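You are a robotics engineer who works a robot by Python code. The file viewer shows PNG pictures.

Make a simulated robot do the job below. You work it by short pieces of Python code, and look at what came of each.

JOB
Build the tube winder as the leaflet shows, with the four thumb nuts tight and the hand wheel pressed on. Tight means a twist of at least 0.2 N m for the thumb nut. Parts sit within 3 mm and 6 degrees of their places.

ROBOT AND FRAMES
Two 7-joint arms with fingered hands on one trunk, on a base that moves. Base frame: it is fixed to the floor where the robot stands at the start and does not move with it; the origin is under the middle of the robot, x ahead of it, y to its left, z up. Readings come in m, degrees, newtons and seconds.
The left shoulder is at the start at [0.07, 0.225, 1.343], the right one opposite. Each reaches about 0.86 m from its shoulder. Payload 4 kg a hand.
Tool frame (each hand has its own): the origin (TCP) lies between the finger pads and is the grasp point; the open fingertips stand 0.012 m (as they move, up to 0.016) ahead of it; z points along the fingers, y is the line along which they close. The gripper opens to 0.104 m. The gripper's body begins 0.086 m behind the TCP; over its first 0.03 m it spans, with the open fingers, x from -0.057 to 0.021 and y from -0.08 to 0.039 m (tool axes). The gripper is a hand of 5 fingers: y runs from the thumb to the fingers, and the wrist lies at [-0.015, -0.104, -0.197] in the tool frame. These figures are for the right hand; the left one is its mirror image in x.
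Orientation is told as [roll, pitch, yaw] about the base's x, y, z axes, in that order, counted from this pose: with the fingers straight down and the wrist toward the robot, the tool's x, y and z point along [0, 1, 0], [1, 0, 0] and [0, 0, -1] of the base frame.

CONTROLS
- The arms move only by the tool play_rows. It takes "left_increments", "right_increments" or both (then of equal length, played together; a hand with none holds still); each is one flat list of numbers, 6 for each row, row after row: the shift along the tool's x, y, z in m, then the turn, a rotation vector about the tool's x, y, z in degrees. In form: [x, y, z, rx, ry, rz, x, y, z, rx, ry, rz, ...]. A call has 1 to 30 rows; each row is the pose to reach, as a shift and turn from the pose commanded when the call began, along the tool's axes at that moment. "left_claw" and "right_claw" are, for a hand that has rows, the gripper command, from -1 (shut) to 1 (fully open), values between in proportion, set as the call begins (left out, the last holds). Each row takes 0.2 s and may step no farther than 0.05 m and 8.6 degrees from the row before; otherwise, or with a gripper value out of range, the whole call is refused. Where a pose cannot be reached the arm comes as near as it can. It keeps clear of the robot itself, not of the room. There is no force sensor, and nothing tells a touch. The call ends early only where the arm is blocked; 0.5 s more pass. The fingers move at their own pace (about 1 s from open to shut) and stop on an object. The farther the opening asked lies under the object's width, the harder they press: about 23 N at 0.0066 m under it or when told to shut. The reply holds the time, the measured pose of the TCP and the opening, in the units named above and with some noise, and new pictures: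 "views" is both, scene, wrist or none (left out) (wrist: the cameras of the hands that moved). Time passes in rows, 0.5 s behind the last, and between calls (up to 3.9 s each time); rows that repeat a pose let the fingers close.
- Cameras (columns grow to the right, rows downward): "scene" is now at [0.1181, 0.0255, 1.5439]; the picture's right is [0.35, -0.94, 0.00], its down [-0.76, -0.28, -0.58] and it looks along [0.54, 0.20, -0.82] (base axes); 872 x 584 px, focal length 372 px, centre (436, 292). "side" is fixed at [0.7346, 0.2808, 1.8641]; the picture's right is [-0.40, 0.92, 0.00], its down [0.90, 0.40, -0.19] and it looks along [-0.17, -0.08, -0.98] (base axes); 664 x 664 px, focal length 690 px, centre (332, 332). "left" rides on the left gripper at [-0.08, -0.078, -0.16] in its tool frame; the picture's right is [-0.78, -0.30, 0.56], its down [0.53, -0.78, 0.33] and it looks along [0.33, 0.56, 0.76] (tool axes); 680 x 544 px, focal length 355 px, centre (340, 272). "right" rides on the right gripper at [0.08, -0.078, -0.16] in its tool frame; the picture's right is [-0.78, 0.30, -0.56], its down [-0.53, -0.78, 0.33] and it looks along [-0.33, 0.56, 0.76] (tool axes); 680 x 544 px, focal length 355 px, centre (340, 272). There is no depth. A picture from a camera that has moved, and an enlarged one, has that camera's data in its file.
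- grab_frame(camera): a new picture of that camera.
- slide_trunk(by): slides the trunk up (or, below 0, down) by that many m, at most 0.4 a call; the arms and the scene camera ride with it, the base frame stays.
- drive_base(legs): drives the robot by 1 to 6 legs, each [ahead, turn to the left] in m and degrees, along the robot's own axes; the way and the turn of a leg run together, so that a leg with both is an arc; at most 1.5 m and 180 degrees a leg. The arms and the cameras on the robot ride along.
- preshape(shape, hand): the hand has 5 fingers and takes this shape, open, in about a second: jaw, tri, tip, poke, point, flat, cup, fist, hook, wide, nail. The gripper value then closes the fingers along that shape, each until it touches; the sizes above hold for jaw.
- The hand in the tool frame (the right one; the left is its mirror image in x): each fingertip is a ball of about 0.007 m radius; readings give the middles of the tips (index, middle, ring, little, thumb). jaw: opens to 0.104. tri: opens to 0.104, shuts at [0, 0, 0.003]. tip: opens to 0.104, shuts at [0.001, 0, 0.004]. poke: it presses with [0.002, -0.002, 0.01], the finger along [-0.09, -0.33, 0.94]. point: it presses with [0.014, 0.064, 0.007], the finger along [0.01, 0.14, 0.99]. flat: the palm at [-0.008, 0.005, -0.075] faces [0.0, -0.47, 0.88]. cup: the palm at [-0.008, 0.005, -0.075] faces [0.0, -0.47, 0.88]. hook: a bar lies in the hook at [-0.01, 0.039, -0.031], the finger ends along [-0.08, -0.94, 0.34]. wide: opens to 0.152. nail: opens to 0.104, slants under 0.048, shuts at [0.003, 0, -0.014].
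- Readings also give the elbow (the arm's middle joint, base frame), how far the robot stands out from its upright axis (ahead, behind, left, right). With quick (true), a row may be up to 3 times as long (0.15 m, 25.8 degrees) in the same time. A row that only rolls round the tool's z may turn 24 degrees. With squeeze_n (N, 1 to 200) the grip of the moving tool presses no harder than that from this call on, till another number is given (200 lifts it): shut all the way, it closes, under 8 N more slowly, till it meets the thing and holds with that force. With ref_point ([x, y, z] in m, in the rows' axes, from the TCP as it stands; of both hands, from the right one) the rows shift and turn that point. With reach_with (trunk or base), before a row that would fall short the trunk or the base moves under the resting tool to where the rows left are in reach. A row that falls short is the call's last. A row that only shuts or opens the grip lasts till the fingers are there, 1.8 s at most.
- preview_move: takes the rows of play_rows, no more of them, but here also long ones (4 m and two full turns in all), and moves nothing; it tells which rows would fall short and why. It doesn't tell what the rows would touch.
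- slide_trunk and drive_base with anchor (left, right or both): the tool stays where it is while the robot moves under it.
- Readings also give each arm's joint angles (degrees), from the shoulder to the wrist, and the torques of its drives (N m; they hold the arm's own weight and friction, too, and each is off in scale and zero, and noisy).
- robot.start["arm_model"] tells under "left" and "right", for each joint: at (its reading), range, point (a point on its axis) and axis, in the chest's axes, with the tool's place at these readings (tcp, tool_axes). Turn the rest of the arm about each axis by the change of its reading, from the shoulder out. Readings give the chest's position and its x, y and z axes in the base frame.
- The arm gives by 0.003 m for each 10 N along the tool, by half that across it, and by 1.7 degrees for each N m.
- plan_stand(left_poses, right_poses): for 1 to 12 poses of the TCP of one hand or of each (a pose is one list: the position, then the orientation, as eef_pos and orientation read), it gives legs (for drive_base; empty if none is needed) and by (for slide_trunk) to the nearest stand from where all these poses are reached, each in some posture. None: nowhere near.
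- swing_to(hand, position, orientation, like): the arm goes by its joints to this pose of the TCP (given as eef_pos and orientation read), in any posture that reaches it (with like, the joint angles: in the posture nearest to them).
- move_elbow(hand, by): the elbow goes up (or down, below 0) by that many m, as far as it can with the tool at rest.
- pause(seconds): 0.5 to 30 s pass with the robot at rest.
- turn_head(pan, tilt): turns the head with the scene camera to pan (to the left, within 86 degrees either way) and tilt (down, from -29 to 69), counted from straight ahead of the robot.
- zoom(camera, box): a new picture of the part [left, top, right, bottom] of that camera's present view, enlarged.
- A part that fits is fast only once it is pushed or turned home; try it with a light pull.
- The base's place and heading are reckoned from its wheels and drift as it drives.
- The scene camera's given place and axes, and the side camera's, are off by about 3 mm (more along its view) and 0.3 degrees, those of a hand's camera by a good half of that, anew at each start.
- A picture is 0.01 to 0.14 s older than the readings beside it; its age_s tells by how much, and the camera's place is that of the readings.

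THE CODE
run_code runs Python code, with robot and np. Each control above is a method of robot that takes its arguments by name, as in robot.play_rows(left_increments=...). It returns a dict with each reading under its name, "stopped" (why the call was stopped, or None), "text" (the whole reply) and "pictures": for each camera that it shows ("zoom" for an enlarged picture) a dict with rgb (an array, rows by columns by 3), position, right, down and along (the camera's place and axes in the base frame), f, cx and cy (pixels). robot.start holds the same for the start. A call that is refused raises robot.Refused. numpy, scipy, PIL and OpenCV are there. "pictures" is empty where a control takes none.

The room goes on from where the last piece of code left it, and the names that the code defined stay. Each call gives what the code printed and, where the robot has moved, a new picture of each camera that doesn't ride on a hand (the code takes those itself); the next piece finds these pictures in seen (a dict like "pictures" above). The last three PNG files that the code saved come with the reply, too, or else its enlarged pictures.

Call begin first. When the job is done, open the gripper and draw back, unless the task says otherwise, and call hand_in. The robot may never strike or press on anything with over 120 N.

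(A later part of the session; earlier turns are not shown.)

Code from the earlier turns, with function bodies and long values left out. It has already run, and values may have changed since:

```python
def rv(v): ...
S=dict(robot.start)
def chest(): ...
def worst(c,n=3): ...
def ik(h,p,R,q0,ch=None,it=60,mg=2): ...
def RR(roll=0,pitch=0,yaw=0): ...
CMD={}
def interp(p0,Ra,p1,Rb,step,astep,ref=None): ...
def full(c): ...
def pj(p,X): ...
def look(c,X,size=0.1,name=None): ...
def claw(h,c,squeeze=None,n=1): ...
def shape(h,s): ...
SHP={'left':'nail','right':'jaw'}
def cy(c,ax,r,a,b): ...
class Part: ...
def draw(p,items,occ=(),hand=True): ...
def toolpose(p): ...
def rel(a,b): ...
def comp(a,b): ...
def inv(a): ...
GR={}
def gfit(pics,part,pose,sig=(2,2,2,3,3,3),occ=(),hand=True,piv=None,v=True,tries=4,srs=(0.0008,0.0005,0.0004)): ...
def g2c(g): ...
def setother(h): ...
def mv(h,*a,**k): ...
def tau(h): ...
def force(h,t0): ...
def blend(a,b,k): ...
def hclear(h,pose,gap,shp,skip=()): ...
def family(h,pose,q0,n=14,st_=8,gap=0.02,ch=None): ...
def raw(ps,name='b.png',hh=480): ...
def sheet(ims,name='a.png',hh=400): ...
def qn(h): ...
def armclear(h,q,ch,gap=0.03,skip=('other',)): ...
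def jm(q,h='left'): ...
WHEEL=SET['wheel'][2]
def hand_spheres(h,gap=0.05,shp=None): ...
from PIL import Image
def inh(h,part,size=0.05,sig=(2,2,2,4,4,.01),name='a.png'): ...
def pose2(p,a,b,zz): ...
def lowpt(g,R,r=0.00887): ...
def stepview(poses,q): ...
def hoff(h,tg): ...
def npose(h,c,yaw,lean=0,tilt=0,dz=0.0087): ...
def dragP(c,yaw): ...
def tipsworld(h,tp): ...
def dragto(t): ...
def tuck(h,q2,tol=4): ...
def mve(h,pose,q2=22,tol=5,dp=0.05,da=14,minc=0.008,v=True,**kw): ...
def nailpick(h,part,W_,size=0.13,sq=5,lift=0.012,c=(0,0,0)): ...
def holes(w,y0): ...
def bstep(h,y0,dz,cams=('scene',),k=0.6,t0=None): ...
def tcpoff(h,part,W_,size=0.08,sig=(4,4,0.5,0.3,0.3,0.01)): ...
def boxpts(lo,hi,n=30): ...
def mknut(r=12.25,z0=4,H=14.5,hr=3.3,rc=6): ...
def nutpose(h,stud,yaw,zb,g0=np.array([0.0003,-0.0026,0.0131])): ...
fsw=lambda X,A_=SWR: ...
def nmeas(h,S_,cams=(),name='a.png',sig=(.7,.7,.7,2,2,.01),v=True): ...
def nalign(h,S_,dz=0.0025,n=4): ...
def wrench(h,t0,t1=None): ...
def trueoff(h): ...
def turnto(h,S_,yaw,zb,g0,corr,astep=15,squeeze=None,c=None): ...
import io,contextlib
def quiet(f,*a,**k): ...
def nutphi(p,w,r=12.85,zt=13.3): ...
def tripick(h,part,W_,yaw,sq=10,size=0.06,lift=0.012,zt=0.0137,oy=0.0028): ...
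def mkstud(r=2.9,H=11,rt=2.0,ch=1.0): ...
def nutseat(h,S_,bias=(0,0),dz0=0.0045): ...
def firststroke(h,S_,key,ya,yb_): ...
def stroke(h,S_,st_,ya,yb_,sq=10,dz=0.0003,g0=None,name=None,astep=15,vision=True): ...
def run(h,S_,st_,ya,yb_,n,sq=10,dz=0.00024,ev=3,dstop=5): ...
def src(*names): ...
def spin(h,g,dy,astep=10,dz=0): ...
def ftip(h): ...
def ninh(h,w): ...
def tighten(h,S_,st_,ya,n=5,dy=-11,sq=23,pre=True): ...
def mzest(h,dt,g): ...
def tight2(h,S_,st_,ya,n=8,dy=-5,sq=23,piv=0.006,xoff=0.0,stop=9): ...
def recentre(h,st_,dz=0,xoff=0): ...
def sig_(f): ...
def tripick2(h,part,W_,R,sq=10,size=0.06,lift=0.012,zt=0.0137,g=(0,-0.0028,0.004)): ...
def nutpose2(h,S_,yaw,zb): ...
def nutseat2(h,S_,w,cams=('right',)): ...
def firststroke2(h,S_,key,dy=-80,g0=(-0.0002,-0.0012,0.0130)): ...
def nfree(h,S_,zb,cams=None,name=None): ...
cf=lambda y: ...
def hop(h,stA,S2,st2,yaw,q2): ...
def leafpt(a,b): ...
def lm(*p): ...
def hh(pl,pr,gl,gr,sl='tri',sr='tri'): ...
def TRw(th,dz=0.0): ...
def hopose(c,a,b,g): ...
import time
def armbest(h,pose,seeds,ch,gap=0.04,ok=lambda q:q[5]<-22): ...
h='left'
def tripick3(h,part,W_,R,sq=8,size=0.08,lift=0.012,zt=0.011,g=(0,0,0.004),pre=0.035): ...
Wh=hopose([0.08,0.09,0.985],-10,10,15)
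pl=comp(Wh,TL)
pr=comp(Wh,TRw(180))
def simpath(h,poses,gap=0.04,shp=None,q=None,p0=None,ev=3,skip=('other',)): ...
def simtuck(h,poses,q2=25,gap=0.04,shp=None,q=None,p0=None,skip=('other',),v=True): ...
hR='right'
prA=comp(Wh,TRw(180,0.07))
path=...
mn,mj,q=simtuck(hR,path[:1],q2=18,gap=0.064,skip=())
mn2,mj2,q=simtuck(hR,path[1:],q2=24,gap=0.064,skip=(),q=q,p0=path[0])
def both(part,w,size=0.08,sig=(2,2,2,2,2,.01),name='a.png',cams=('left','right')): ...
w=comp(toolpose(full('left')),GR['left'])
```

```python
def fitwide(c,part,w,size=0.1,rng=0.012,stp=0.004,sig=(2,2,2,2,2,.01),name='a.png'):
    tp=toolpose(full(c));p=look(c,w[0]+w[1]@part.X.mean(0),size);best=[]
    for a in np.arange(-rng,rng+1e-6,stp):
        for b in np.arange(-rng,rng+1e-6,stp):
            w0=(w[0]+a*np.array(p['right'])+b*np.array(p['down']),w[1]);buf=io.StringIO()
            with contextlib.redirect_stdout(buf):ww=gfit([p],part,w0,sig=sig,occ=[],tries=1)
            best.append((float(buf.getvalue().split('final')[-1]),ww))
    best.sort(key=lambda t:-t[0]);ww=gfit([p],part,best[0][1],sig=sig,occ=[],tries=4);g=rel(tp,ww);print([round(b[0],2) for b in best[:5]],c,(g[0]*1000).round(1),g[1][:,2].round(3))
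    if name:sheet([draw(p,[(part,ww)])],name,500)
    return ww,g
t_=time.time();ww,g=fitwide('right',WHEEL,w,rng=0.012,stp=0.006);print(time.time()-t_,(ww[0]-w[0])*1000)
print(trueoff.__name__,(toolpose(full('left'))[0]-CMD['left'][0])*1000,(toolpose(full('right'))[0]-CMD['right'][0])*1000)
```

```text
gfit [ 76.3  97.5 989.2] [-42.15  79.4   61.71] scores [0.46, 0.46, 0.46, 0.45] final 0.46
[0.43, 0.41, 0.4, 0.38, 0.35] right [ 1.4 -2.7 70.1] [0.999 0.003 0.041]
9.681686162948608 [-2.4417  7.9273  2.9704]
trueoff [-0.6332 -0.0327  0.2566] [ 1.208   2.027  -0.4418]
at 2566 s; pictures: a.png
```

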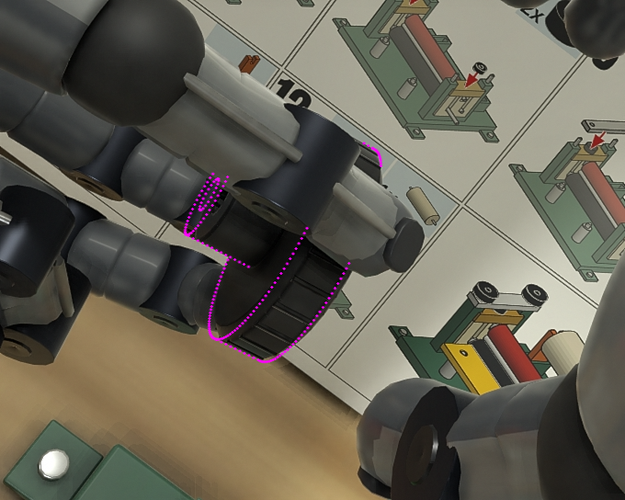

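```python
def seeg(c,part,g,size=0.09,sig=(2,2,2,2,2,.01),name='a.png'):
    tp=toolpose(full(c));w=comp(tp,g);p=look(c,w[0]+w[1]@part.X.mean(0),size);ww=gfit([p],part,w,sig=sig,occ=[],tries=5);g2=rel(tp,ww);print(c,(g2[0]*1000).round(1),g2[1][:,2].round(3),g2[1][:,0].round(3));seeg.im=draw(p,[(part,ww)])
    if name:sheet([seeg.im],name,500)
    return g2
def gstep(c,part,g,gt,**kw):
    "move hand c so that the part, now at g in its frame, comes to gt"
    P_=comp(CMD[c],comp(g,inv(gt)));mv(c,*P_,free=False,check=False,v=False,step=0.008,astep=3);return seeg(c,part,gt,**kw)
for zz in (0.04,0.018,0.002):
    g=gstep(hR,WHEEL,g,(np.array([-0.0058,-0.001,zz]),g[1]))
raw([seeg.im,look('left',w[0],0.12),look('side',w[0],0.12)],'a.png',420)
```

```text
gfit [ 75.3  97.4 991.3] [-52.97  78.3   51.17] scores [0.41, 0.4, 0.4, 0.4, 0.4] final 0.39
right [-5.3 -1.1 38.8] [ 0.999 -0.005  0.054] [-0.054 -0.01   0.999]
gfit [ 75.8  95.7 990.1] [-65.69  75.64  38.66] scores [0.34, 0.34, 0.34, 0.33, 0.31] final 0.33
right [-5.7 -0.4 18. ] [ 0.997 -0.015  0.072] [-0.071  0.054  0.996]
gfit [ 77.3  95.  986. ] [-63.    75.78  41.31] scores [0.37, 0.35, 0.34, 0.34, 0.32] final 0.36
right [-7.8  0.5  6.3] [ 0.998 -0.013  0.062] [-0.061  0.049  0.997]
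at 2569 s; pictures: scene, side, a.png
```

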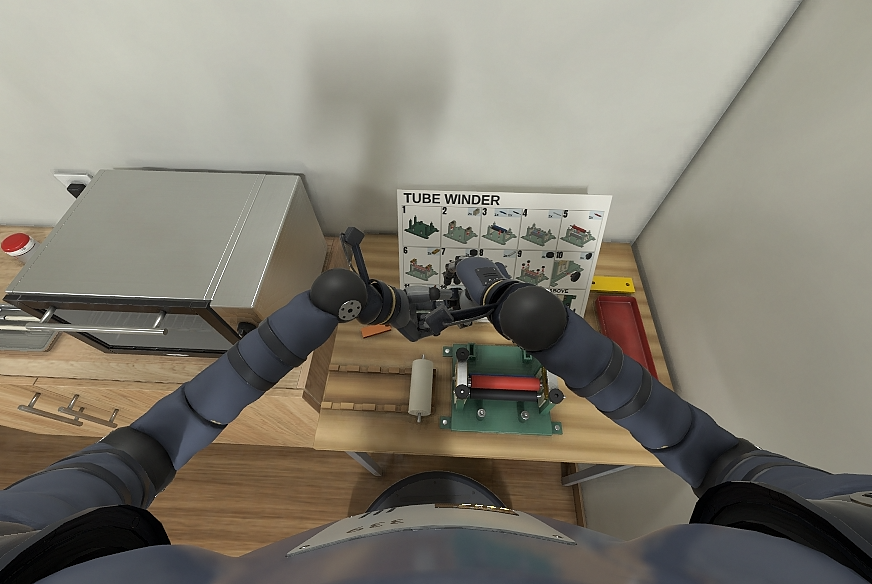

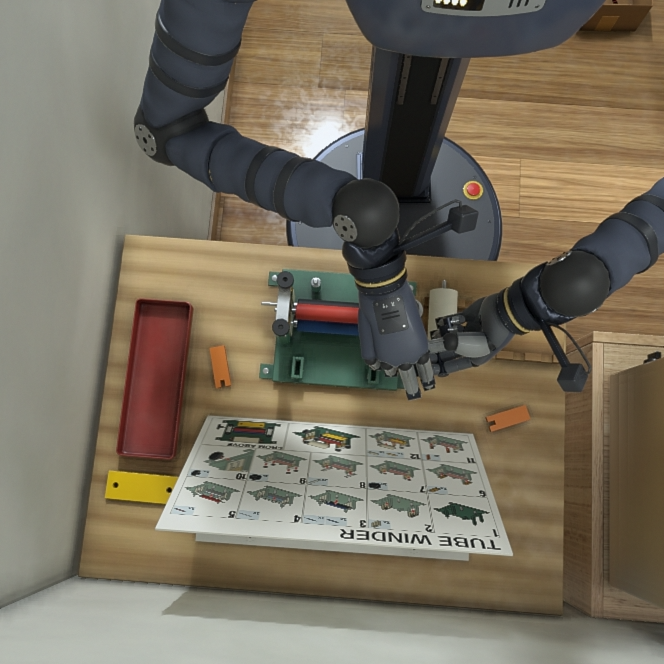

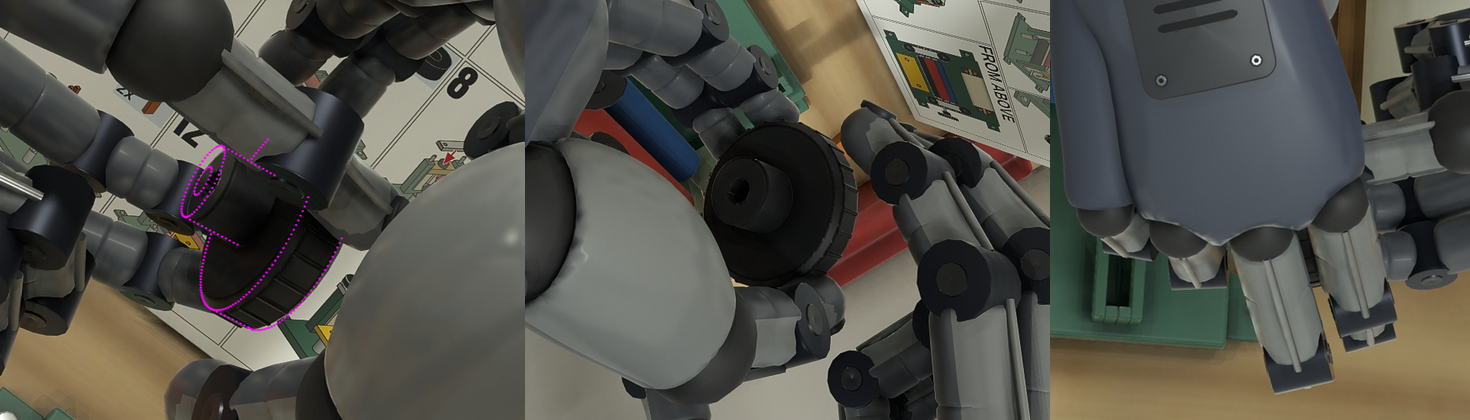

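```python
from PIL import ImageDraw
def tipsover(cam,other,T_,size=0.07,ctr=None,idx=(0,1,4)):
    "draw the other hand's fingertip balls (its tool pose T_ given in the table frame as this camera has it)"
    X=tipsworld(other,T_)[list(idx)];p=look(cam,X[0] if ctr is None else ctr,size);im=Image.fromarray(np.clip((p['rgb']/255.)**0.75*255,0,255).astype(np.uint8));dr=ImageDraw.Draw(im)
    for x,c in zip(X,('red','lime','cyan')):
        uv=pj(p,x[None])[0];r=p['f']*0.007/np.linalg.norm(x-p['position']);dr.ellipse([uv[0]-r,uv[1]-r,uv[0]+r,uv[1]+r],outline=c)
    return np.asarray(im),p
gL=seeg('left',WHEEL,GR['left'],name=None);g=seeg('right',WHEEL,g,size=0.07,name=None);imR=seeg.im
wL=comp(toolpose(full('left')),gL);
def relR(wL,g):
    # keep the right tool's kinematic attitude about the wheel's axis
    Rk=toolpose(full('right'))[1];return wL[0]-Rk@g[0],Rk
im,p=tipsover('left','right',relR(wL,g),0.07,ctr=wL[0])
wR=comp(toolpose(full('right')),g);Rk=toolpose(full('left'))[1];im2,p2=tipsover('right','left',(wR[0]-Rk@gL[0],Rk),0.08,ctr=wR[0])
sheet([im,im2],'a.png',700);raw([look('side',wL[0],0.04),imR],'b.png',560)
```

```text
gfit [ 79.   88.7 984.8] [-40.96  76.57  62.92] scores [0.5, 0.5, 0.49, 0.49, 0.49] final 0.47
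left [ 0.8 -0.9  9.7] [-0.003  0.001 -1.   ] [0.021 1.    0.001]
gfit [ 79.6  93.1 981.3] [-51.42  73.96  52.49] scores [0.41, 0.4, 0.39, 0.39, 0.38] final 0.4
right [-11.    1.4  10.7] [ 1.    -0.002  0.002] [-0.002  0.047  0.999]
at 2569 s; pictures: a.png, b.png
```

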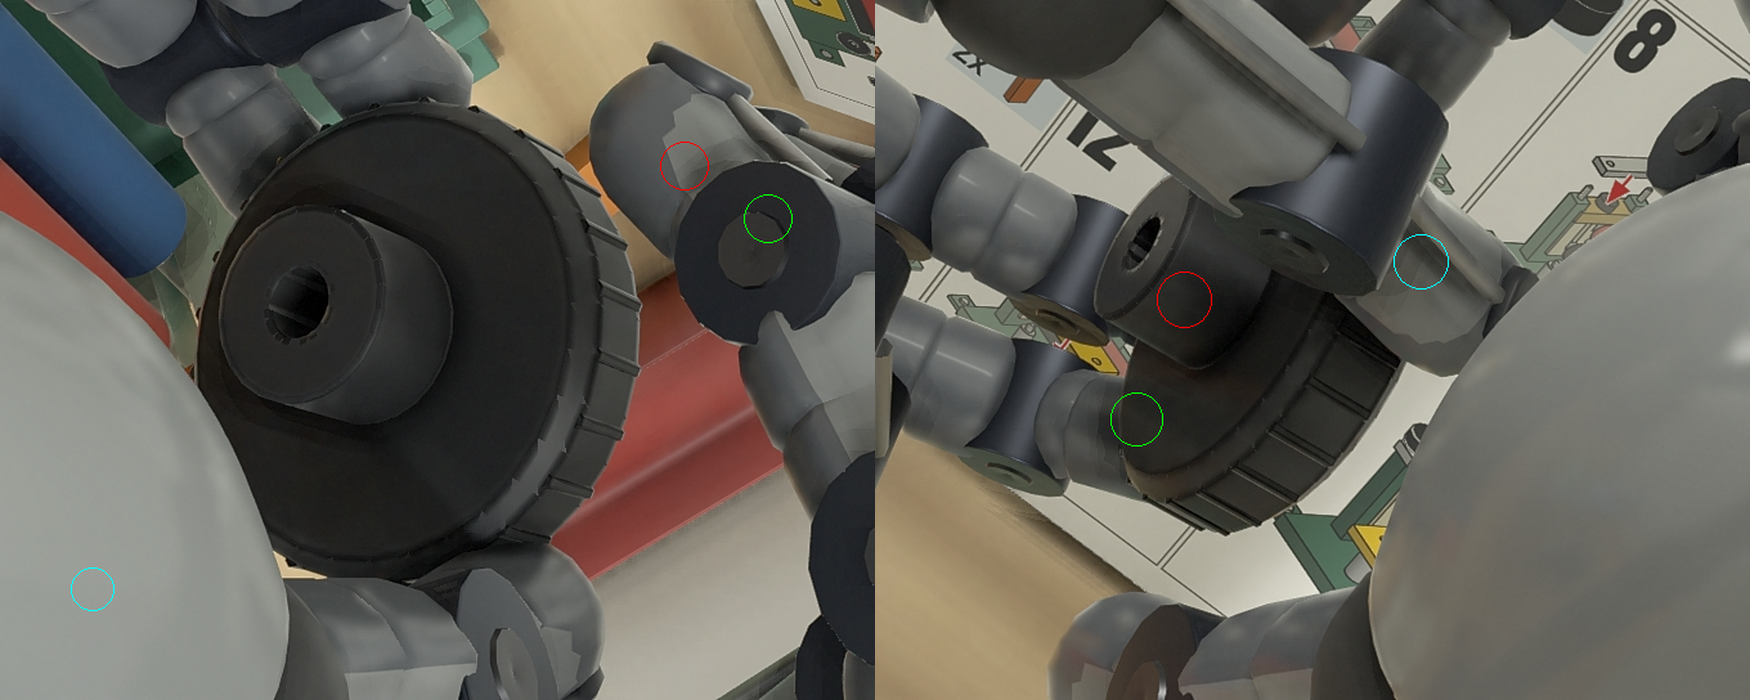

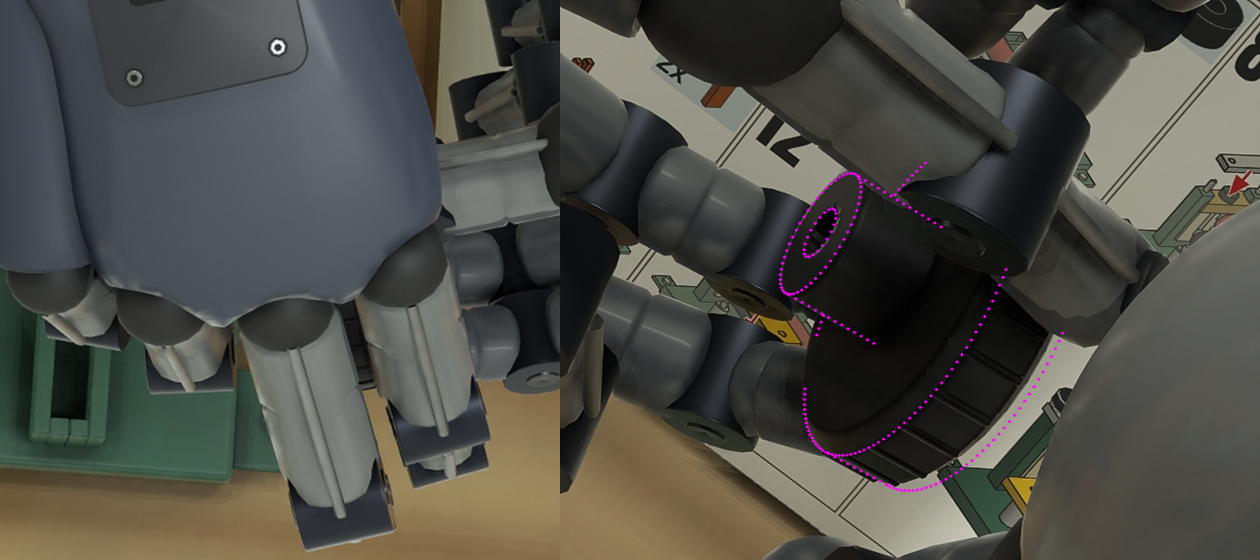

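```python
sc_=p['rgb'].shape[0]/700;obs=np.array([663,137])*sc_
ray=g[0]+[0.0234,0,0]-np.array([0.08,-0.078,-0.16]);ray/=np.linalg.norm(ray)
for s in (0,2,4,6,8,10):
    g_=(g[0]-ray*s/1000,g[1]);X=tipsworld('right',relR(wL,g_))[0];print(s,(g_[0]*1000).round(1),(pj(p,X[None])[0]-obs).round(1))
print(p.keys());print(WHEEL.X.min(0),WHEEL.X.max(0));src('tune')
def mkwheel2(r=22.6,r2=21.3,c=1.8,H=12,rh=8.5,Hh=23.8,hr=3.3):return Part([cy([0,0,0],2,r,c,H-c),cy([0,0,0],2,r2,0,H),cy([0,0,0],2,rh,H-1,Hh)],[cy([0,0,0],2,hr,H,Hh+0.001)],ds=0.001)
W2=mkwheel2();pl_=look('left',wL[0]+wL[1]@[0,0,0.01],0.06);pr_=look('right',wR[0]+wR[1]@[0,0,0.01],0.06)
a=gfit([pl_],W2,wL,sig=(1,1,1,1,1,.01),occ=[]);b=gfit([pr_],W2,(wR[0]-CMD['right'][1]@ray*0.006,wR[1]),sig=(2,2,2,1.5,1.5,.01),occ=[],tries=6)
print(rel(toolpose(full('left')),a)[0]*1000,rel(toolpose(full('right')),b)[0]*1000,rel(toolpose(full('right')),b)[1][:,2]);sheet([draw(pl_,[(W2,a)]),draw(pr_,[(W2,b)])],'a.png',640)
```

```text
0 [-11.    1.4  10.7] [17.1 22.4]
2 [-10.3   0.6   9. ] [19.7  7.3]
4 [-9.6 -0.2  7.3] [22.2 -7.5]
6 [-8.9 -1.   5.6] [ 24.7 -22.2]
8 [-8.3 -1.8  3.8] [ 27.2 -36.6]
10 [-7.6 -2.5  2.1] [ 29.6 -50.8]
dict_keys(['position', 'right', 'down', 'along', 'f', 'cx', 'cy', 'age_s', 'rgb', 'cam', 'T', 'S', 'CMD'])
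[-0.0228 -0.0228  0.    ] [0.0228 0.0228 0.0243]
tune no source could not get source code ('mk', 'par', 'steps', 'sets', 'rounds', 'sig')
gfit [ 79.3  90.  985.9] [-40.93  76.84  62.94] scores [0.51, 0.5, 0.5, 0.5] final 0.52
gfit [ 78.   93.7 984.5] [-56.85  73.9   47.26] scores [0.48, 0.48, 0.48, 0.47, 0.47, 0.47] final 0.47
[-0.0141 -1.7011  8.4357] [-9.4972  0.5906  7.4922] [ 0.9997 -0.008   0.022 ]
at 2569 s; pictures: a.png
```

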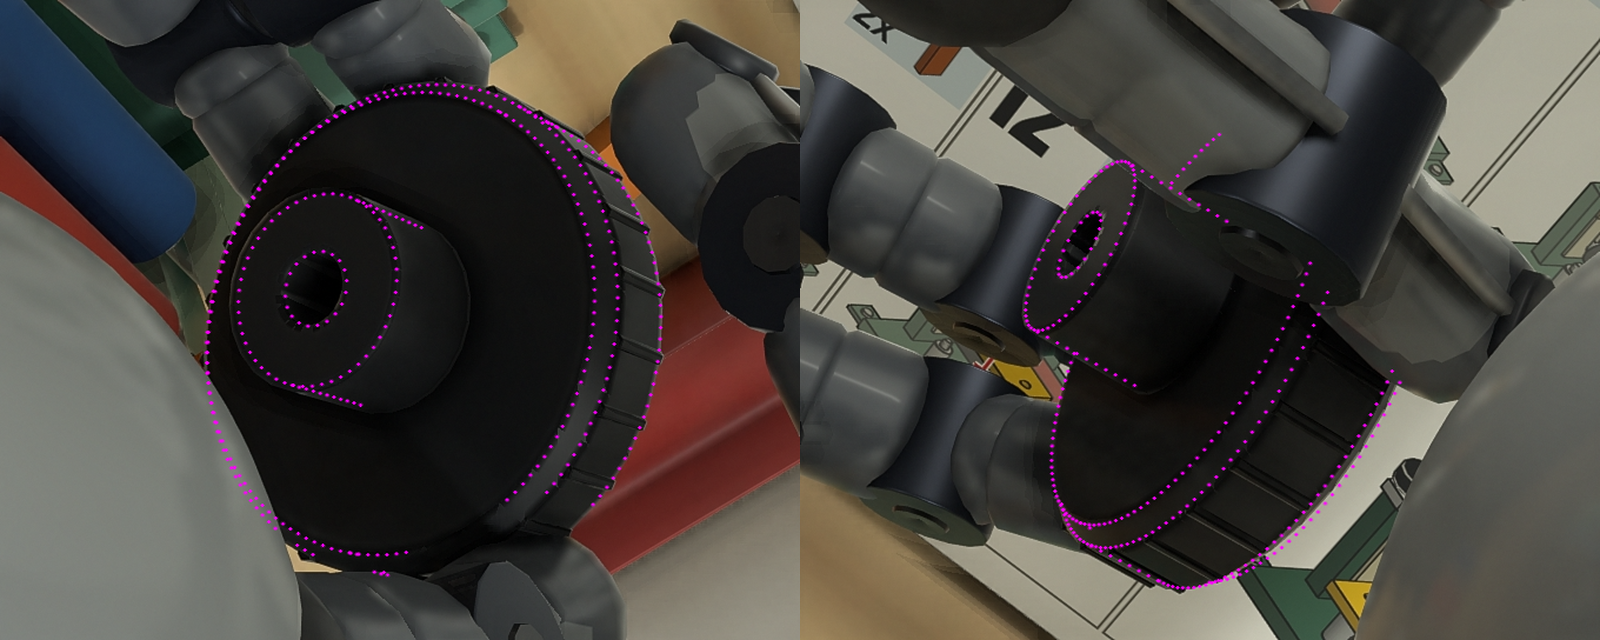

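```python
W2=mkwheel2(r=22.6,r2=20.8,c=1.8,H=12,rh=8.5,Hh=24.1)
g=rel(toolpose(full('right')),b)
g=gstep(hR,W2,g,(np.array([-0.006,-0.001,0.0025]),g[1]),size=0.06,sig=(1.2,1.2,1.2,1.2,1.2,.01));imR=seeg.im
gL=seeg('left',W2,GR['left'],size=0.07,sig=(1,1,1,1,1,.01),name=None);wL=comp(toolpose(full('left')),gL)
im,p=tipsover('left','right',relR(wL,g),0.07,ctr=wL[0]);sheet([imR,im,look('side',wL[0],0.04)],'a.png',560);print(ftip(hR))
```

```text
gfit [ 78.7  93.5 983.2] [-53.65  73.47  50.3 ] scores [0.55, 0.55, 0.55, 0.55, 0.54] final 0.53
right [-6.9 -0.7  3.1] [ 1.    -0.005  0.006] [-0.005  0.062  0.998]
gfit [ 79.7  91.  986.5] [-38.84  76.92  64.97] scores [0.56, 0.55, 0.55, 0.55, 0.54] final 0.55
left [-0.7 -2.   7.3] [-0.005  0.001 -1.   ] [0.031 1.    0.001]
[[9.2, 38.7, 4.3], [-8.6, 38.5, 4.0], [-0.4, -39.0, 2.8]]
at 2570 s; pictures: scene, side, a.png
```

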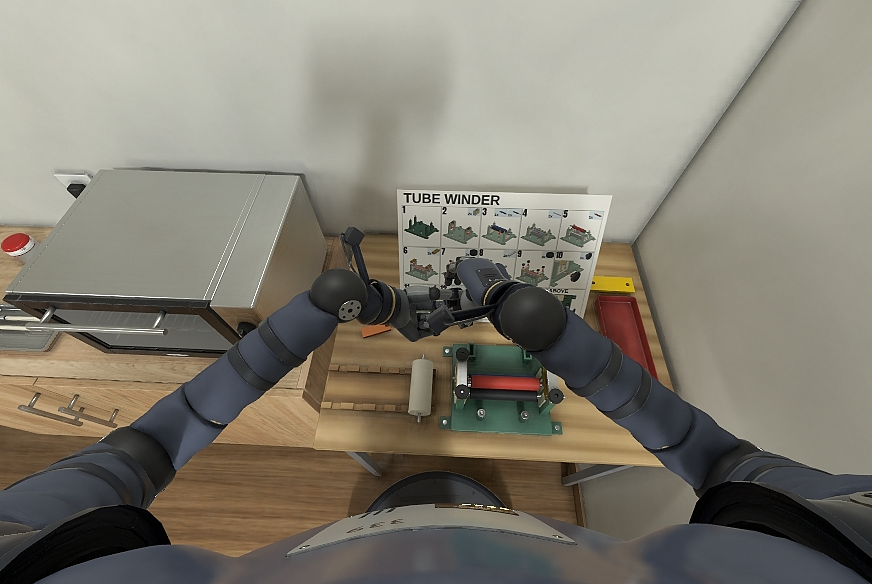

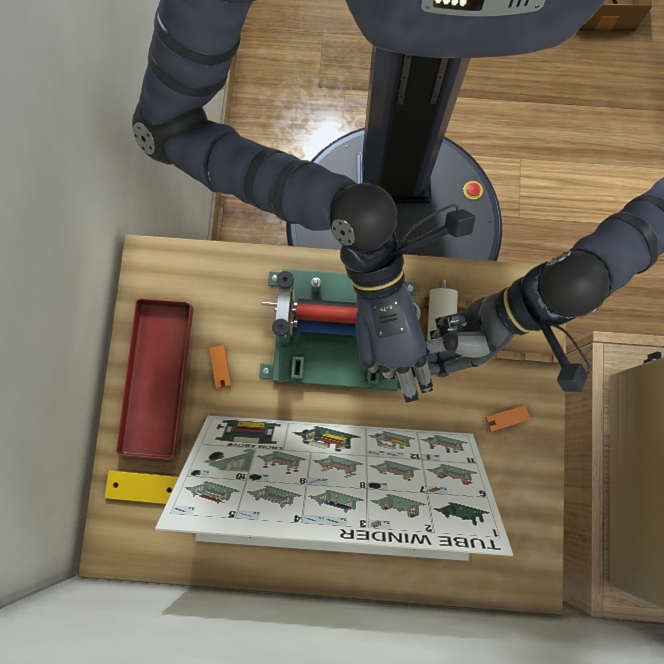

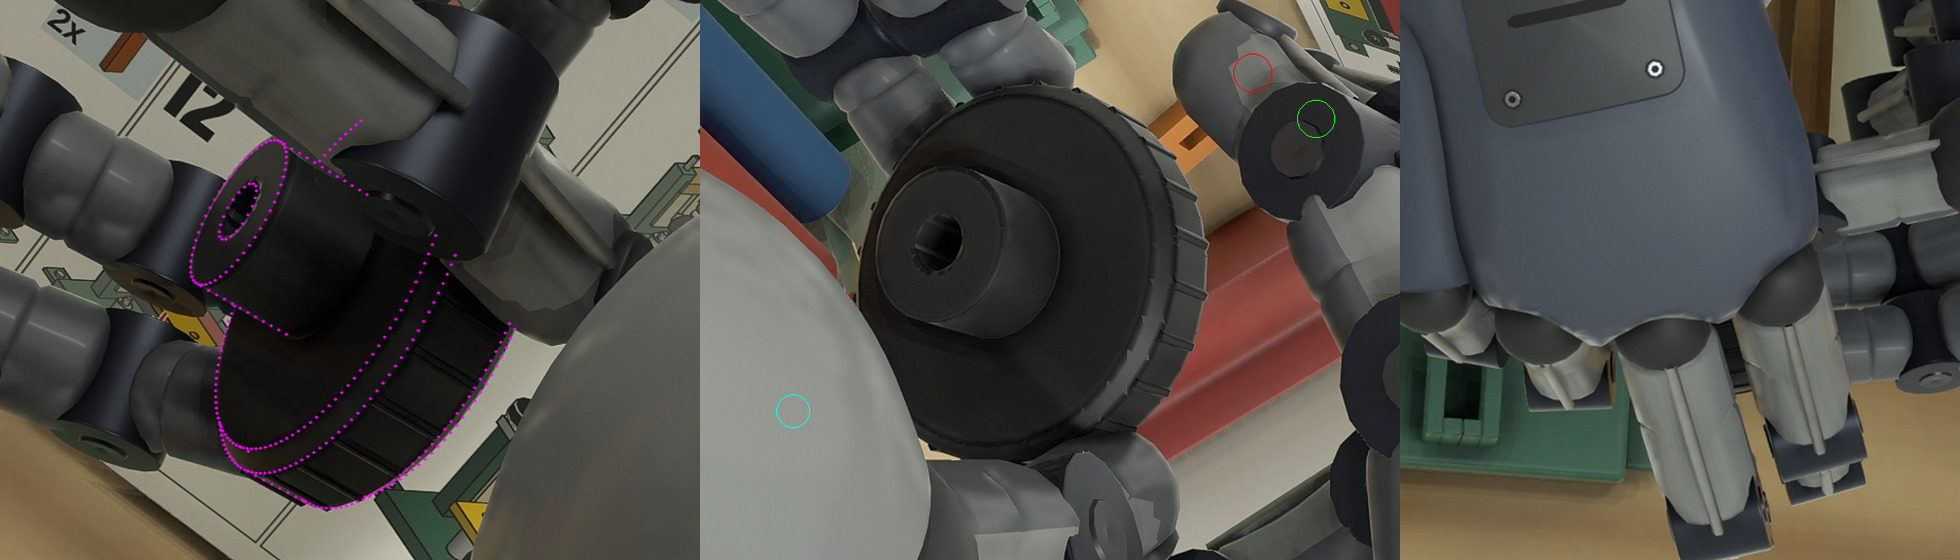

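```python
mv(hR,d=list(CMD[hR][1]@[-0.001,0,0.0005]),free=False,check=False,v=False)
t0=tau(hR);print(claw(hR,-1,squeeze=7,n=5),ftip(hR),np.round(force(hR,t0),1),ftip('left'))
g=seeg(hR,W2,(np.array([-0.006,-0.001,0.0026]),g[1]),size=0.07,sig=(1.2,1.2,1.2,1.5,1.5,.01),name=None);sheet([seeg.im,look('left',wL[0],0.08)],'a.png',600)
```

```text
0.0384 [[9.5, 23.5, 3.5], [-9.5, 28.0, 4.3], [0.7, -28.0, 3.3]] [-1.6 -2.6 -0.8] [[-7.7, 24.6, 4.0], [9.0, 24.4, 3.7], [-0.5, -28.9, 3.2]]
gfit [ 79.2  93.3 984. ] [-53.48  73.47  50.53] scores [0.6, 0.59, 0.59, 0.59, 0.59] final 0.58
right [-5.8 -0.3  3.6] [ 1.    -0.004  0.005] [-0.005  0.059  0.998]
at 2573 s; pictures: scene, side, a.png
```

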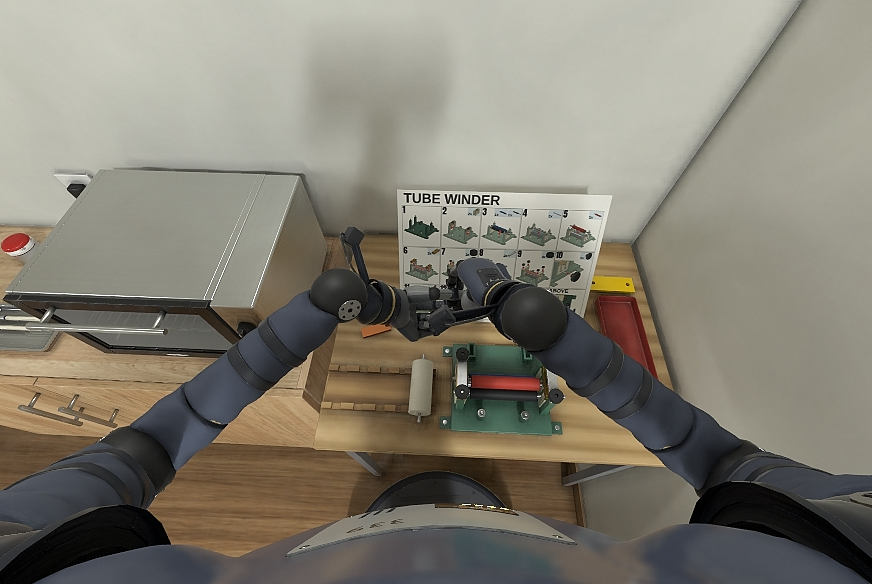

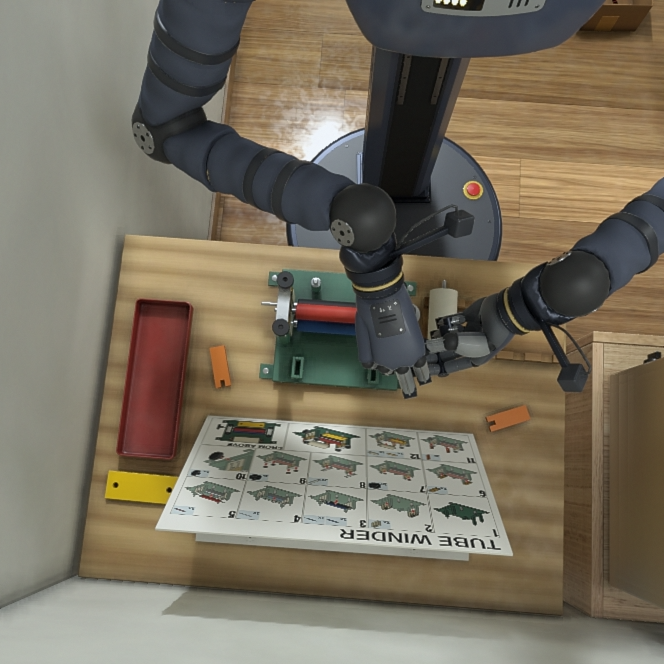

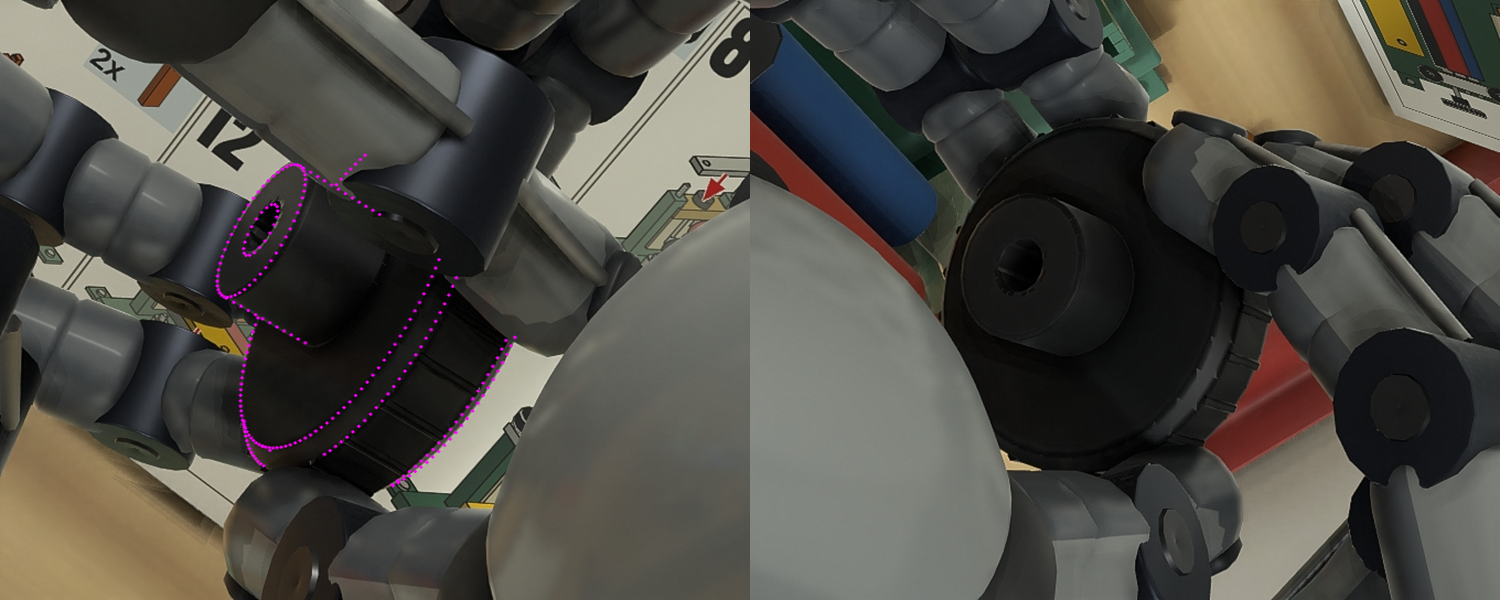

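```python
claw(hR,g2c(0.056),n=2);mv(hR,d=list(CMD[hR][1]@[-0.0022,0,0.001]),free=False,check=False,v=False)
t0=tau(hR);print(claw(hR,-1,squeeze=7,n=5),ftip(hR),np.round(force(hR,t0),1),ftip('left'))
g=seeg(hR,W2,(np.array([-0.0036,-0.001,0.0026]),g[1]),size=0.07,sig=(1.2,1.2,1.2,1.5,1.5,.01),name=None);sheet([seeg.im,look('left',wL[0],0.08)],'a.png',600)
```

```text
0.0335 [[8.2, 30.4, 4.5], [-9.3, 8.6, 3.6], [0.2, -32.2, 2.9]] [ 4.3 -0.7  1.2] [[-7.7, 24.6, 4.0], [9.2, 25.7, 4.3], [0.6, -28.9, 3.0]]
gfit [ 75.8  93.3 984.1] [-61.55  70.95  42.7 ] scores [0.5, 0.5, 0.48, 0.47, 0.47] final 0.5
right [-2.5 -3.4  1.5] [ 1.    -0.016  0.016] [-0.014  0.118  0.993]
at 2577 s; pictures: scene, side, a.png
```

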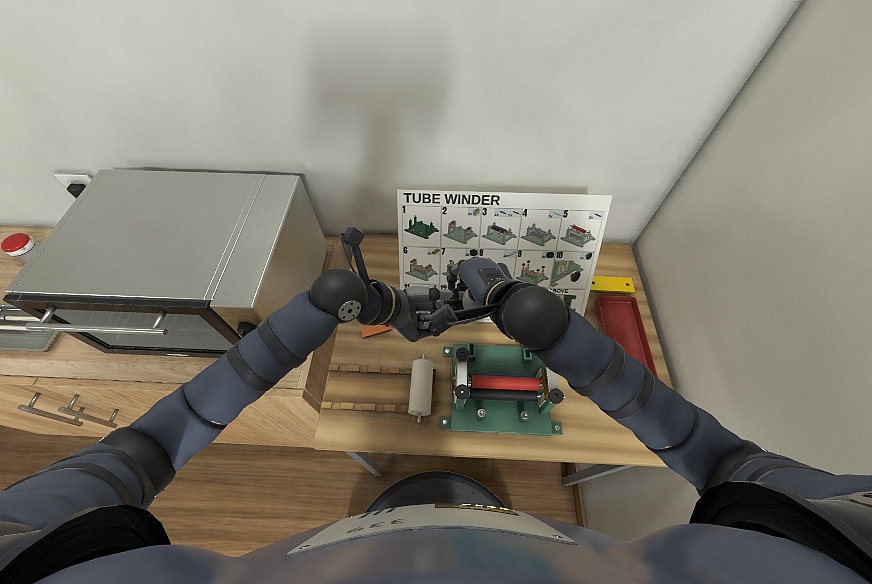

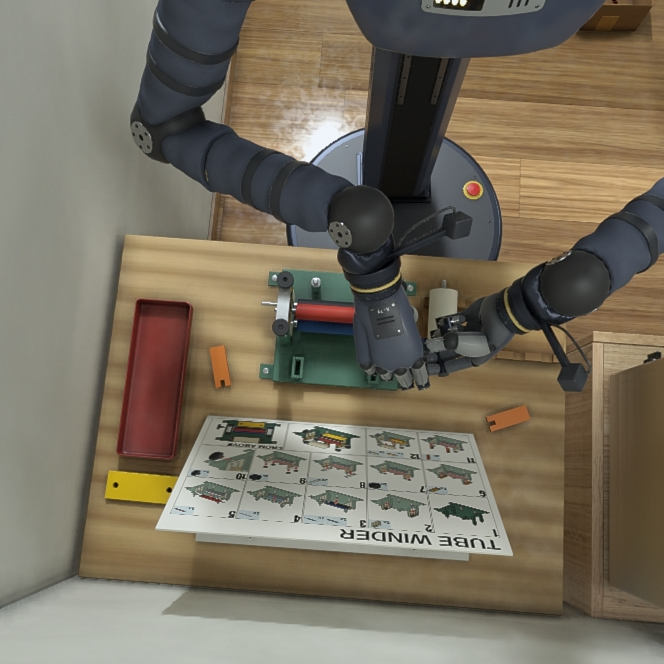

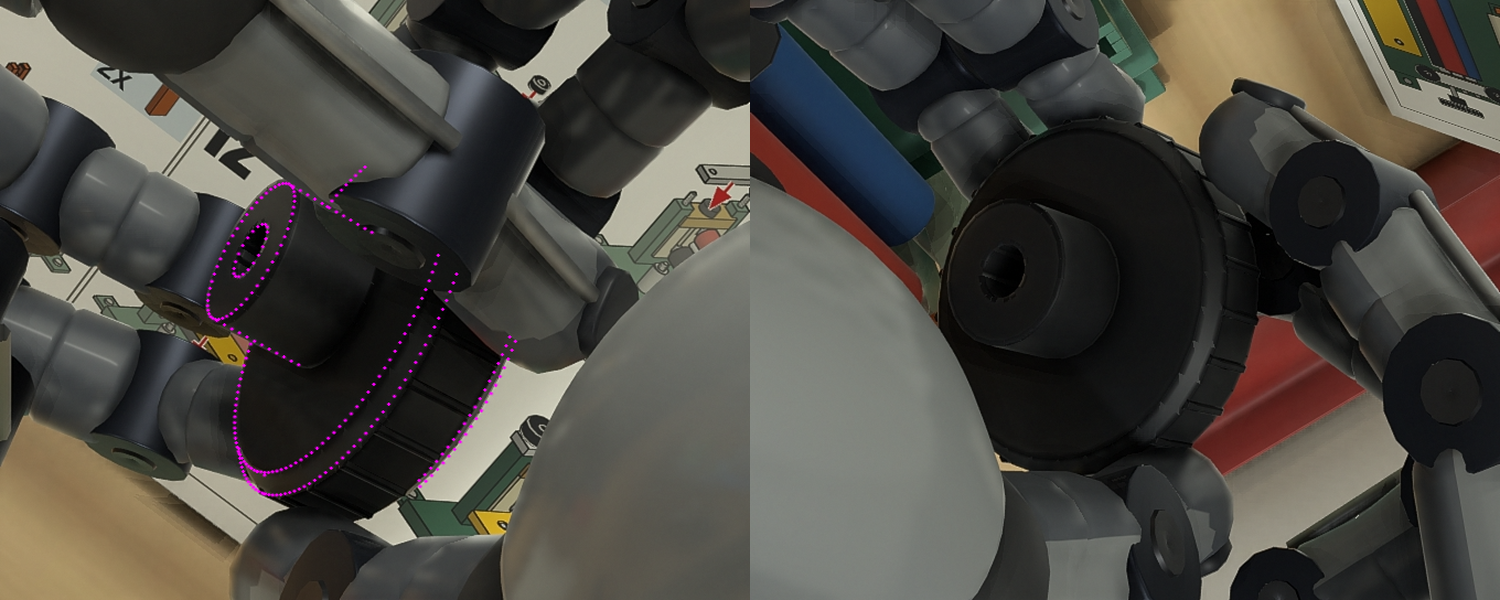

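```python
claw(hR,g2c(0.060),n=3)
Hs,Hr=hand_spheres('right',0.044,'tip')
print([(i,(Hs[i]*1000).round().astype(int).tolist(),round(Hr[i]*1000)) for i in range(15,42)])
TL=(np.array([0.001,0,0.009]),RR(0,0,0))
def wclear(T_,gap,shp):
    Hs,Hr=hand_spheres('right',gap,shp);X=T_[0]+Hs@T_[1].T;d=W2.sdf(X)-Hr;d[[19,20,26,27]]=1;return round(float(d.min()),4),int(d.argmin())
for th in(150,165,180,195,210):
    for dz in(0,-0.002):print(th,dz,hh(TL,TRw(th,dz),0.044,0.044,'tri','tip'),hh(TL,TRw(th,dz),0.044,0.06,'tri','tip'),hh(TL,TRw(th,dz),0.058,0.044,'tri','tip'),wclear(TRw(th,dz),0.044,'tip'))
```

```text
[(15, [0, -41, -51], 11), (16, [0, -36, -73], 11), (17, [0, -40, -18], 8), (18, [0, -41, -34], 8), (19, [0, -29, 3], 7), (20, [0, -35, -8], 7), (21, [3, 27, -82], 10), (22, [3, 38, -38], 8), (23, [3, 32, -60], 8), (24, [3, 34, -12], 7), (25, [3, 36, -25], 7), (26, [3, 29, 4], 7), (27, [3, 31, -4], 7), (28, [-9, 25, -78], 10), (29, [-9, 28, -31], 8), (30, [-9, 27, -54], 8), (31, [-9, 0, -34], 8), (32, [-9, 14, -32], 8), (33, [-9, -7, -52], 7), (34, [-9, -4, -43], 7), (35, [-27, 25, -78], 10), (36, [-27, 28, -31], 8), (37, [-27, 27, -54], 8), (38, [-27, 0, -34], 8), (39, [-27, 14, -32], 8), (40, [-27, -7, -52], 7), (41, [-27, -4, -43], 7)]
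150 0 (0.0003, 19, 32) (0.0003, 19, 32) (-0.0034, 19, 32) (0.0078, 24)
150 -0.002 (-0.0012, 19, 32) (-0.0012, 19, 32) (-0.0043, 19, 32) (0.0063, 31)
165 0 (-0.0002, 19, 32) (-0.0002, 19, 32) (-0.0042, 19, 32) (0.0078, 24)
165 -0.002 (-0.0014, 19, 32) (-0.0014, 19, 32) (-0.0045, 19, 32) (0.0063, 31)
180 0 (-0.0014, 19, 31) (-0.0014, 19, 31) (-0.0053, 19, 31) (0.0078, 24)
180 -0.002 (-0.0028, 19, 31) (-0.0028, 19, 31) (-0.0057, 19, 31) (0.0063, 31)
195 0 (0.001, 19, 31) (0.001, 19, 31) (-0.0014, 19, 31) (0.0078, 24)
195 -0.002 (-0.0003, 19, 31) (-0.0003, 19, 31) (-0.0019, 19, 31) (0.0063, 31)
210 0 (0.0067, 19, 31) (0.0067, 19, 31) (0.0062, 19, 31) (0.0078, 24)
210 -0.002 (0.0055, 19, 31) (0.0055, 19, 31) (0.0056, 19, 31) (0.0063, 31)
at 2578 s; pictures: scene, side
```

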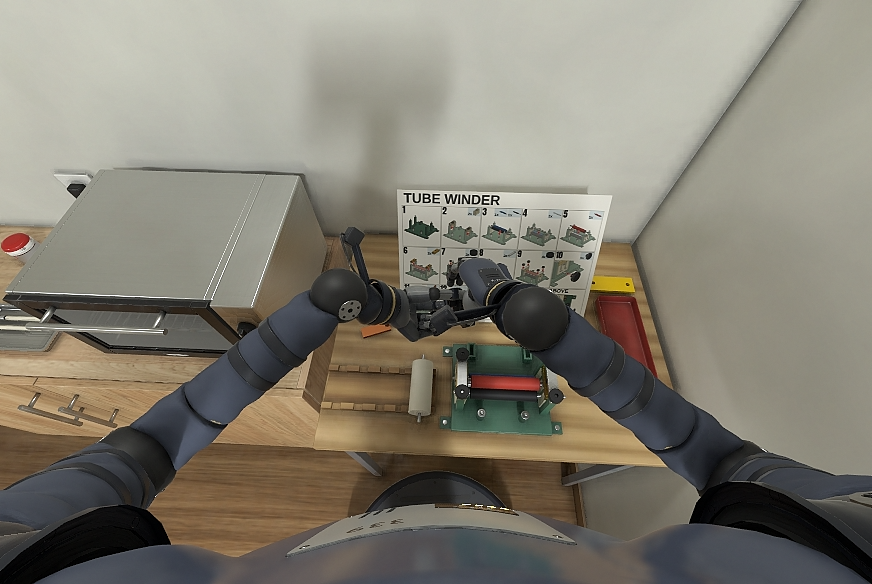

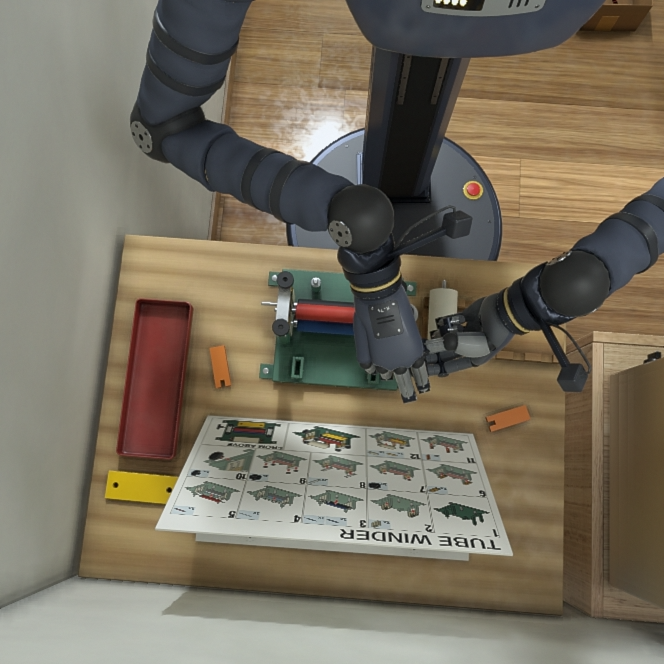

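```python
g=seeg(hR,W2,(np.array([-0.0036,-0.001,0.0026]),g[1]),size=0.07,sig=(1.2,1.2,1.2,1.5,1.5,.01),name=None)
mv(hR,d=list(CMD[hR][1]@[0,0,-0.065]),free=False,check=False,v=False,step=0.015)
shape(hR,'tip');claw(hR,g2c(0.060),squeeze=8,n=3);print(S['right_fingertips'])
for th in (205,210,215,220):print(th,[hh(TL,TRw(th,dz),0.044,gp,'tri','tip') for dz,gp in((0,0.044),(0,0.06),(0.01,0.06),(0.02,0.06),(0.03,0.06))])
cen=CMD['left'][0]+CMD['left'][1]@GR['left'][0];ax=CMD['left'][1]@GR['left'][1][:,2];Rr=rv(-32*ax)
Pn=(cen+Rr@(CMD['left'][0]-cen),Rr@CMD['left'][1]);setother('left');mn,mj,q=simtuck('left',[Pn],q2=26,skip=())
```

```text
gfit [ 79.3  93.4 984.6] [-59.14  70.61  45.15] scores [0.6, 0.6, 0.6, 0.6, 0.6] final 0.6
right [-3.3 -0.9  1.8] [ 1.    -0.013  0.001] [0.001 0.116 0.993]
[[0.0002, 0.0373, 0.004], [-0.0086, -0.0041, -0.0471], [-0.0253, -0.007, -0.0549], [-0.0355, -0.0081, -0.0616], [0.0001, -0.0367, 0.003]]
205 [(0.0046, 19, 31), (0.0046, 19, 31), (0.0121, 19, 31), (0.0115, 19, 19), (0.0111, 20, 19)]
210 [(0.0067, 19, 31), (0.0067, 19, 31), (0.0125, 19, 19), (0.0092, 19, 19), (0.0089, 20, 19)]
215 [(0.0063, 26, 26), (0.0089, 19, 31), (0.0101, 19, 19), (0.007, 19, 19), (0.0069, 20, 19)]
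220 [(0.0038, 26, 26), (0.0067, 26, 26), (0.0077, 19, 19), (0.005, 19, 19), (0.0054, 20, 19)]
[0.078 0.099 0.986] [19, 27, -49, 112, 39, -57, 142]  (0.076, 'torso') (0.076, 'torso') [(0.0294, 'other', 17)]
[0.078 0.099 0.986] [15, 26, -48, 114, 31, -52, 136]  (0.076, 'torso') (0.071, 'torso') [(0.0264, 'other', 17)]
[0.079 0.099 0.986] [12, 27, -49, 114, 22, -45, 132]  (0.072, 'torso') (0.072, 'torso') [(0.0256, 'other', 17)]
at 2582 s; pictures: scene, side, 8667_zoom.png
```

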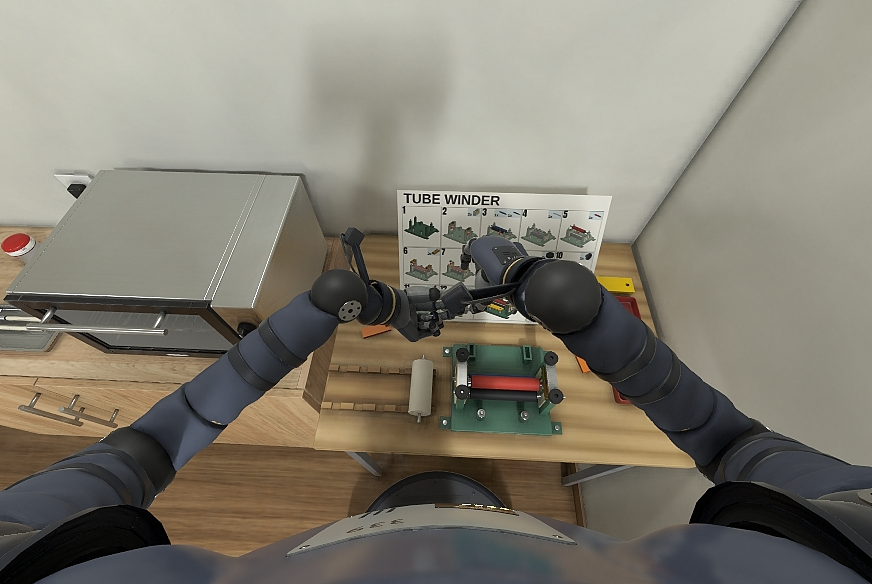

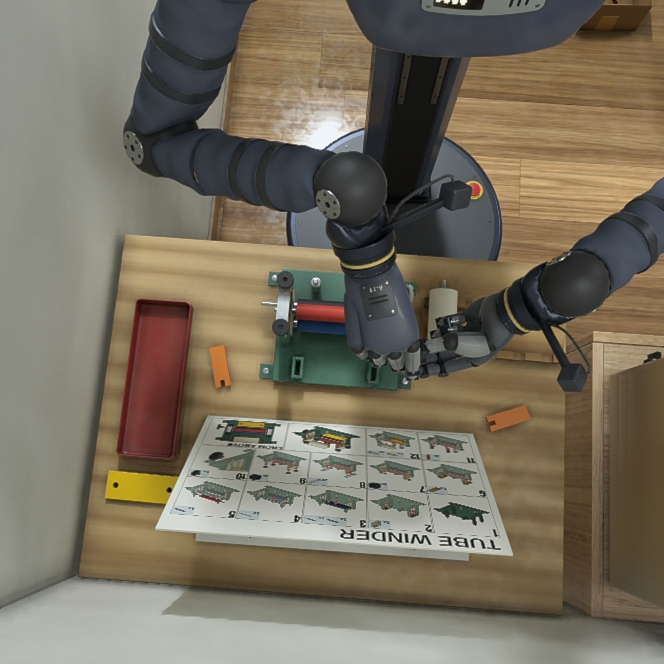

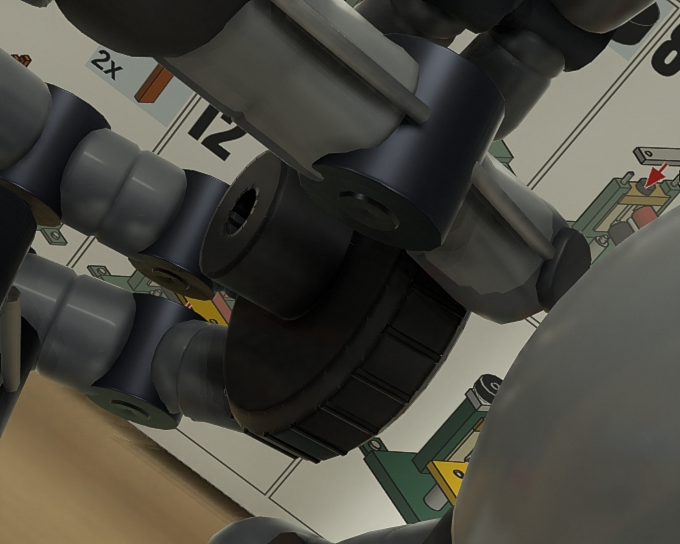

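```python
g0_=(g[0]+[0,0,0.065],g[1]);ga=seeg(hR,W2,g0_,size=0.08,sig=(1.5,1.5,1.5,1,1,.01),name=None);im0=seeg.im
Rr=rv(-30*ax);Pn=(cen+Rr@(CMD['left'][0]-cen),Rr@CMD['left'][1]);mve('left',Pn,q2=26,tol=4,da=10)
gb=seeg(hR,W2,ga,size=0.08,sig=(2,2,2,1,1,.01),name=None);sheet([im0,seeg.im],'a.png',600)
```

```text
gfit [ 78.4  93.9 983.8] [-59.73  70.03  44.58] scores [0.6, 0.6, 0.6, 0.6, 0.6] final 0.58
right [-4.  -1.8 66.3] [ 1.    -0.015 -0.001] [0.003 0.128 0.992]
left [0.0787 0.0988 0.9862] [-75.   48.9  26.8] q [ 15.  28. -52. 114.  23. -46. 136.] (0.076, 'torso', 'up3') [(0.076, 'NutLB', 43), (0.0806, 'postL', 43)] err [-0.1 -0.6 -0.1]
gfit [ 78.8  93.5 984.1] [-60.91  70.01  43.46] scores [0.55, 0.55, 0.55, 0.55, 0.54] final 0.52
right [-4.3 -1.5 66.1] [ 1.    -0.017  0.005] [-0.003  0.131  0.991]
at 2584 s; pictures: scene, side, a.png
```

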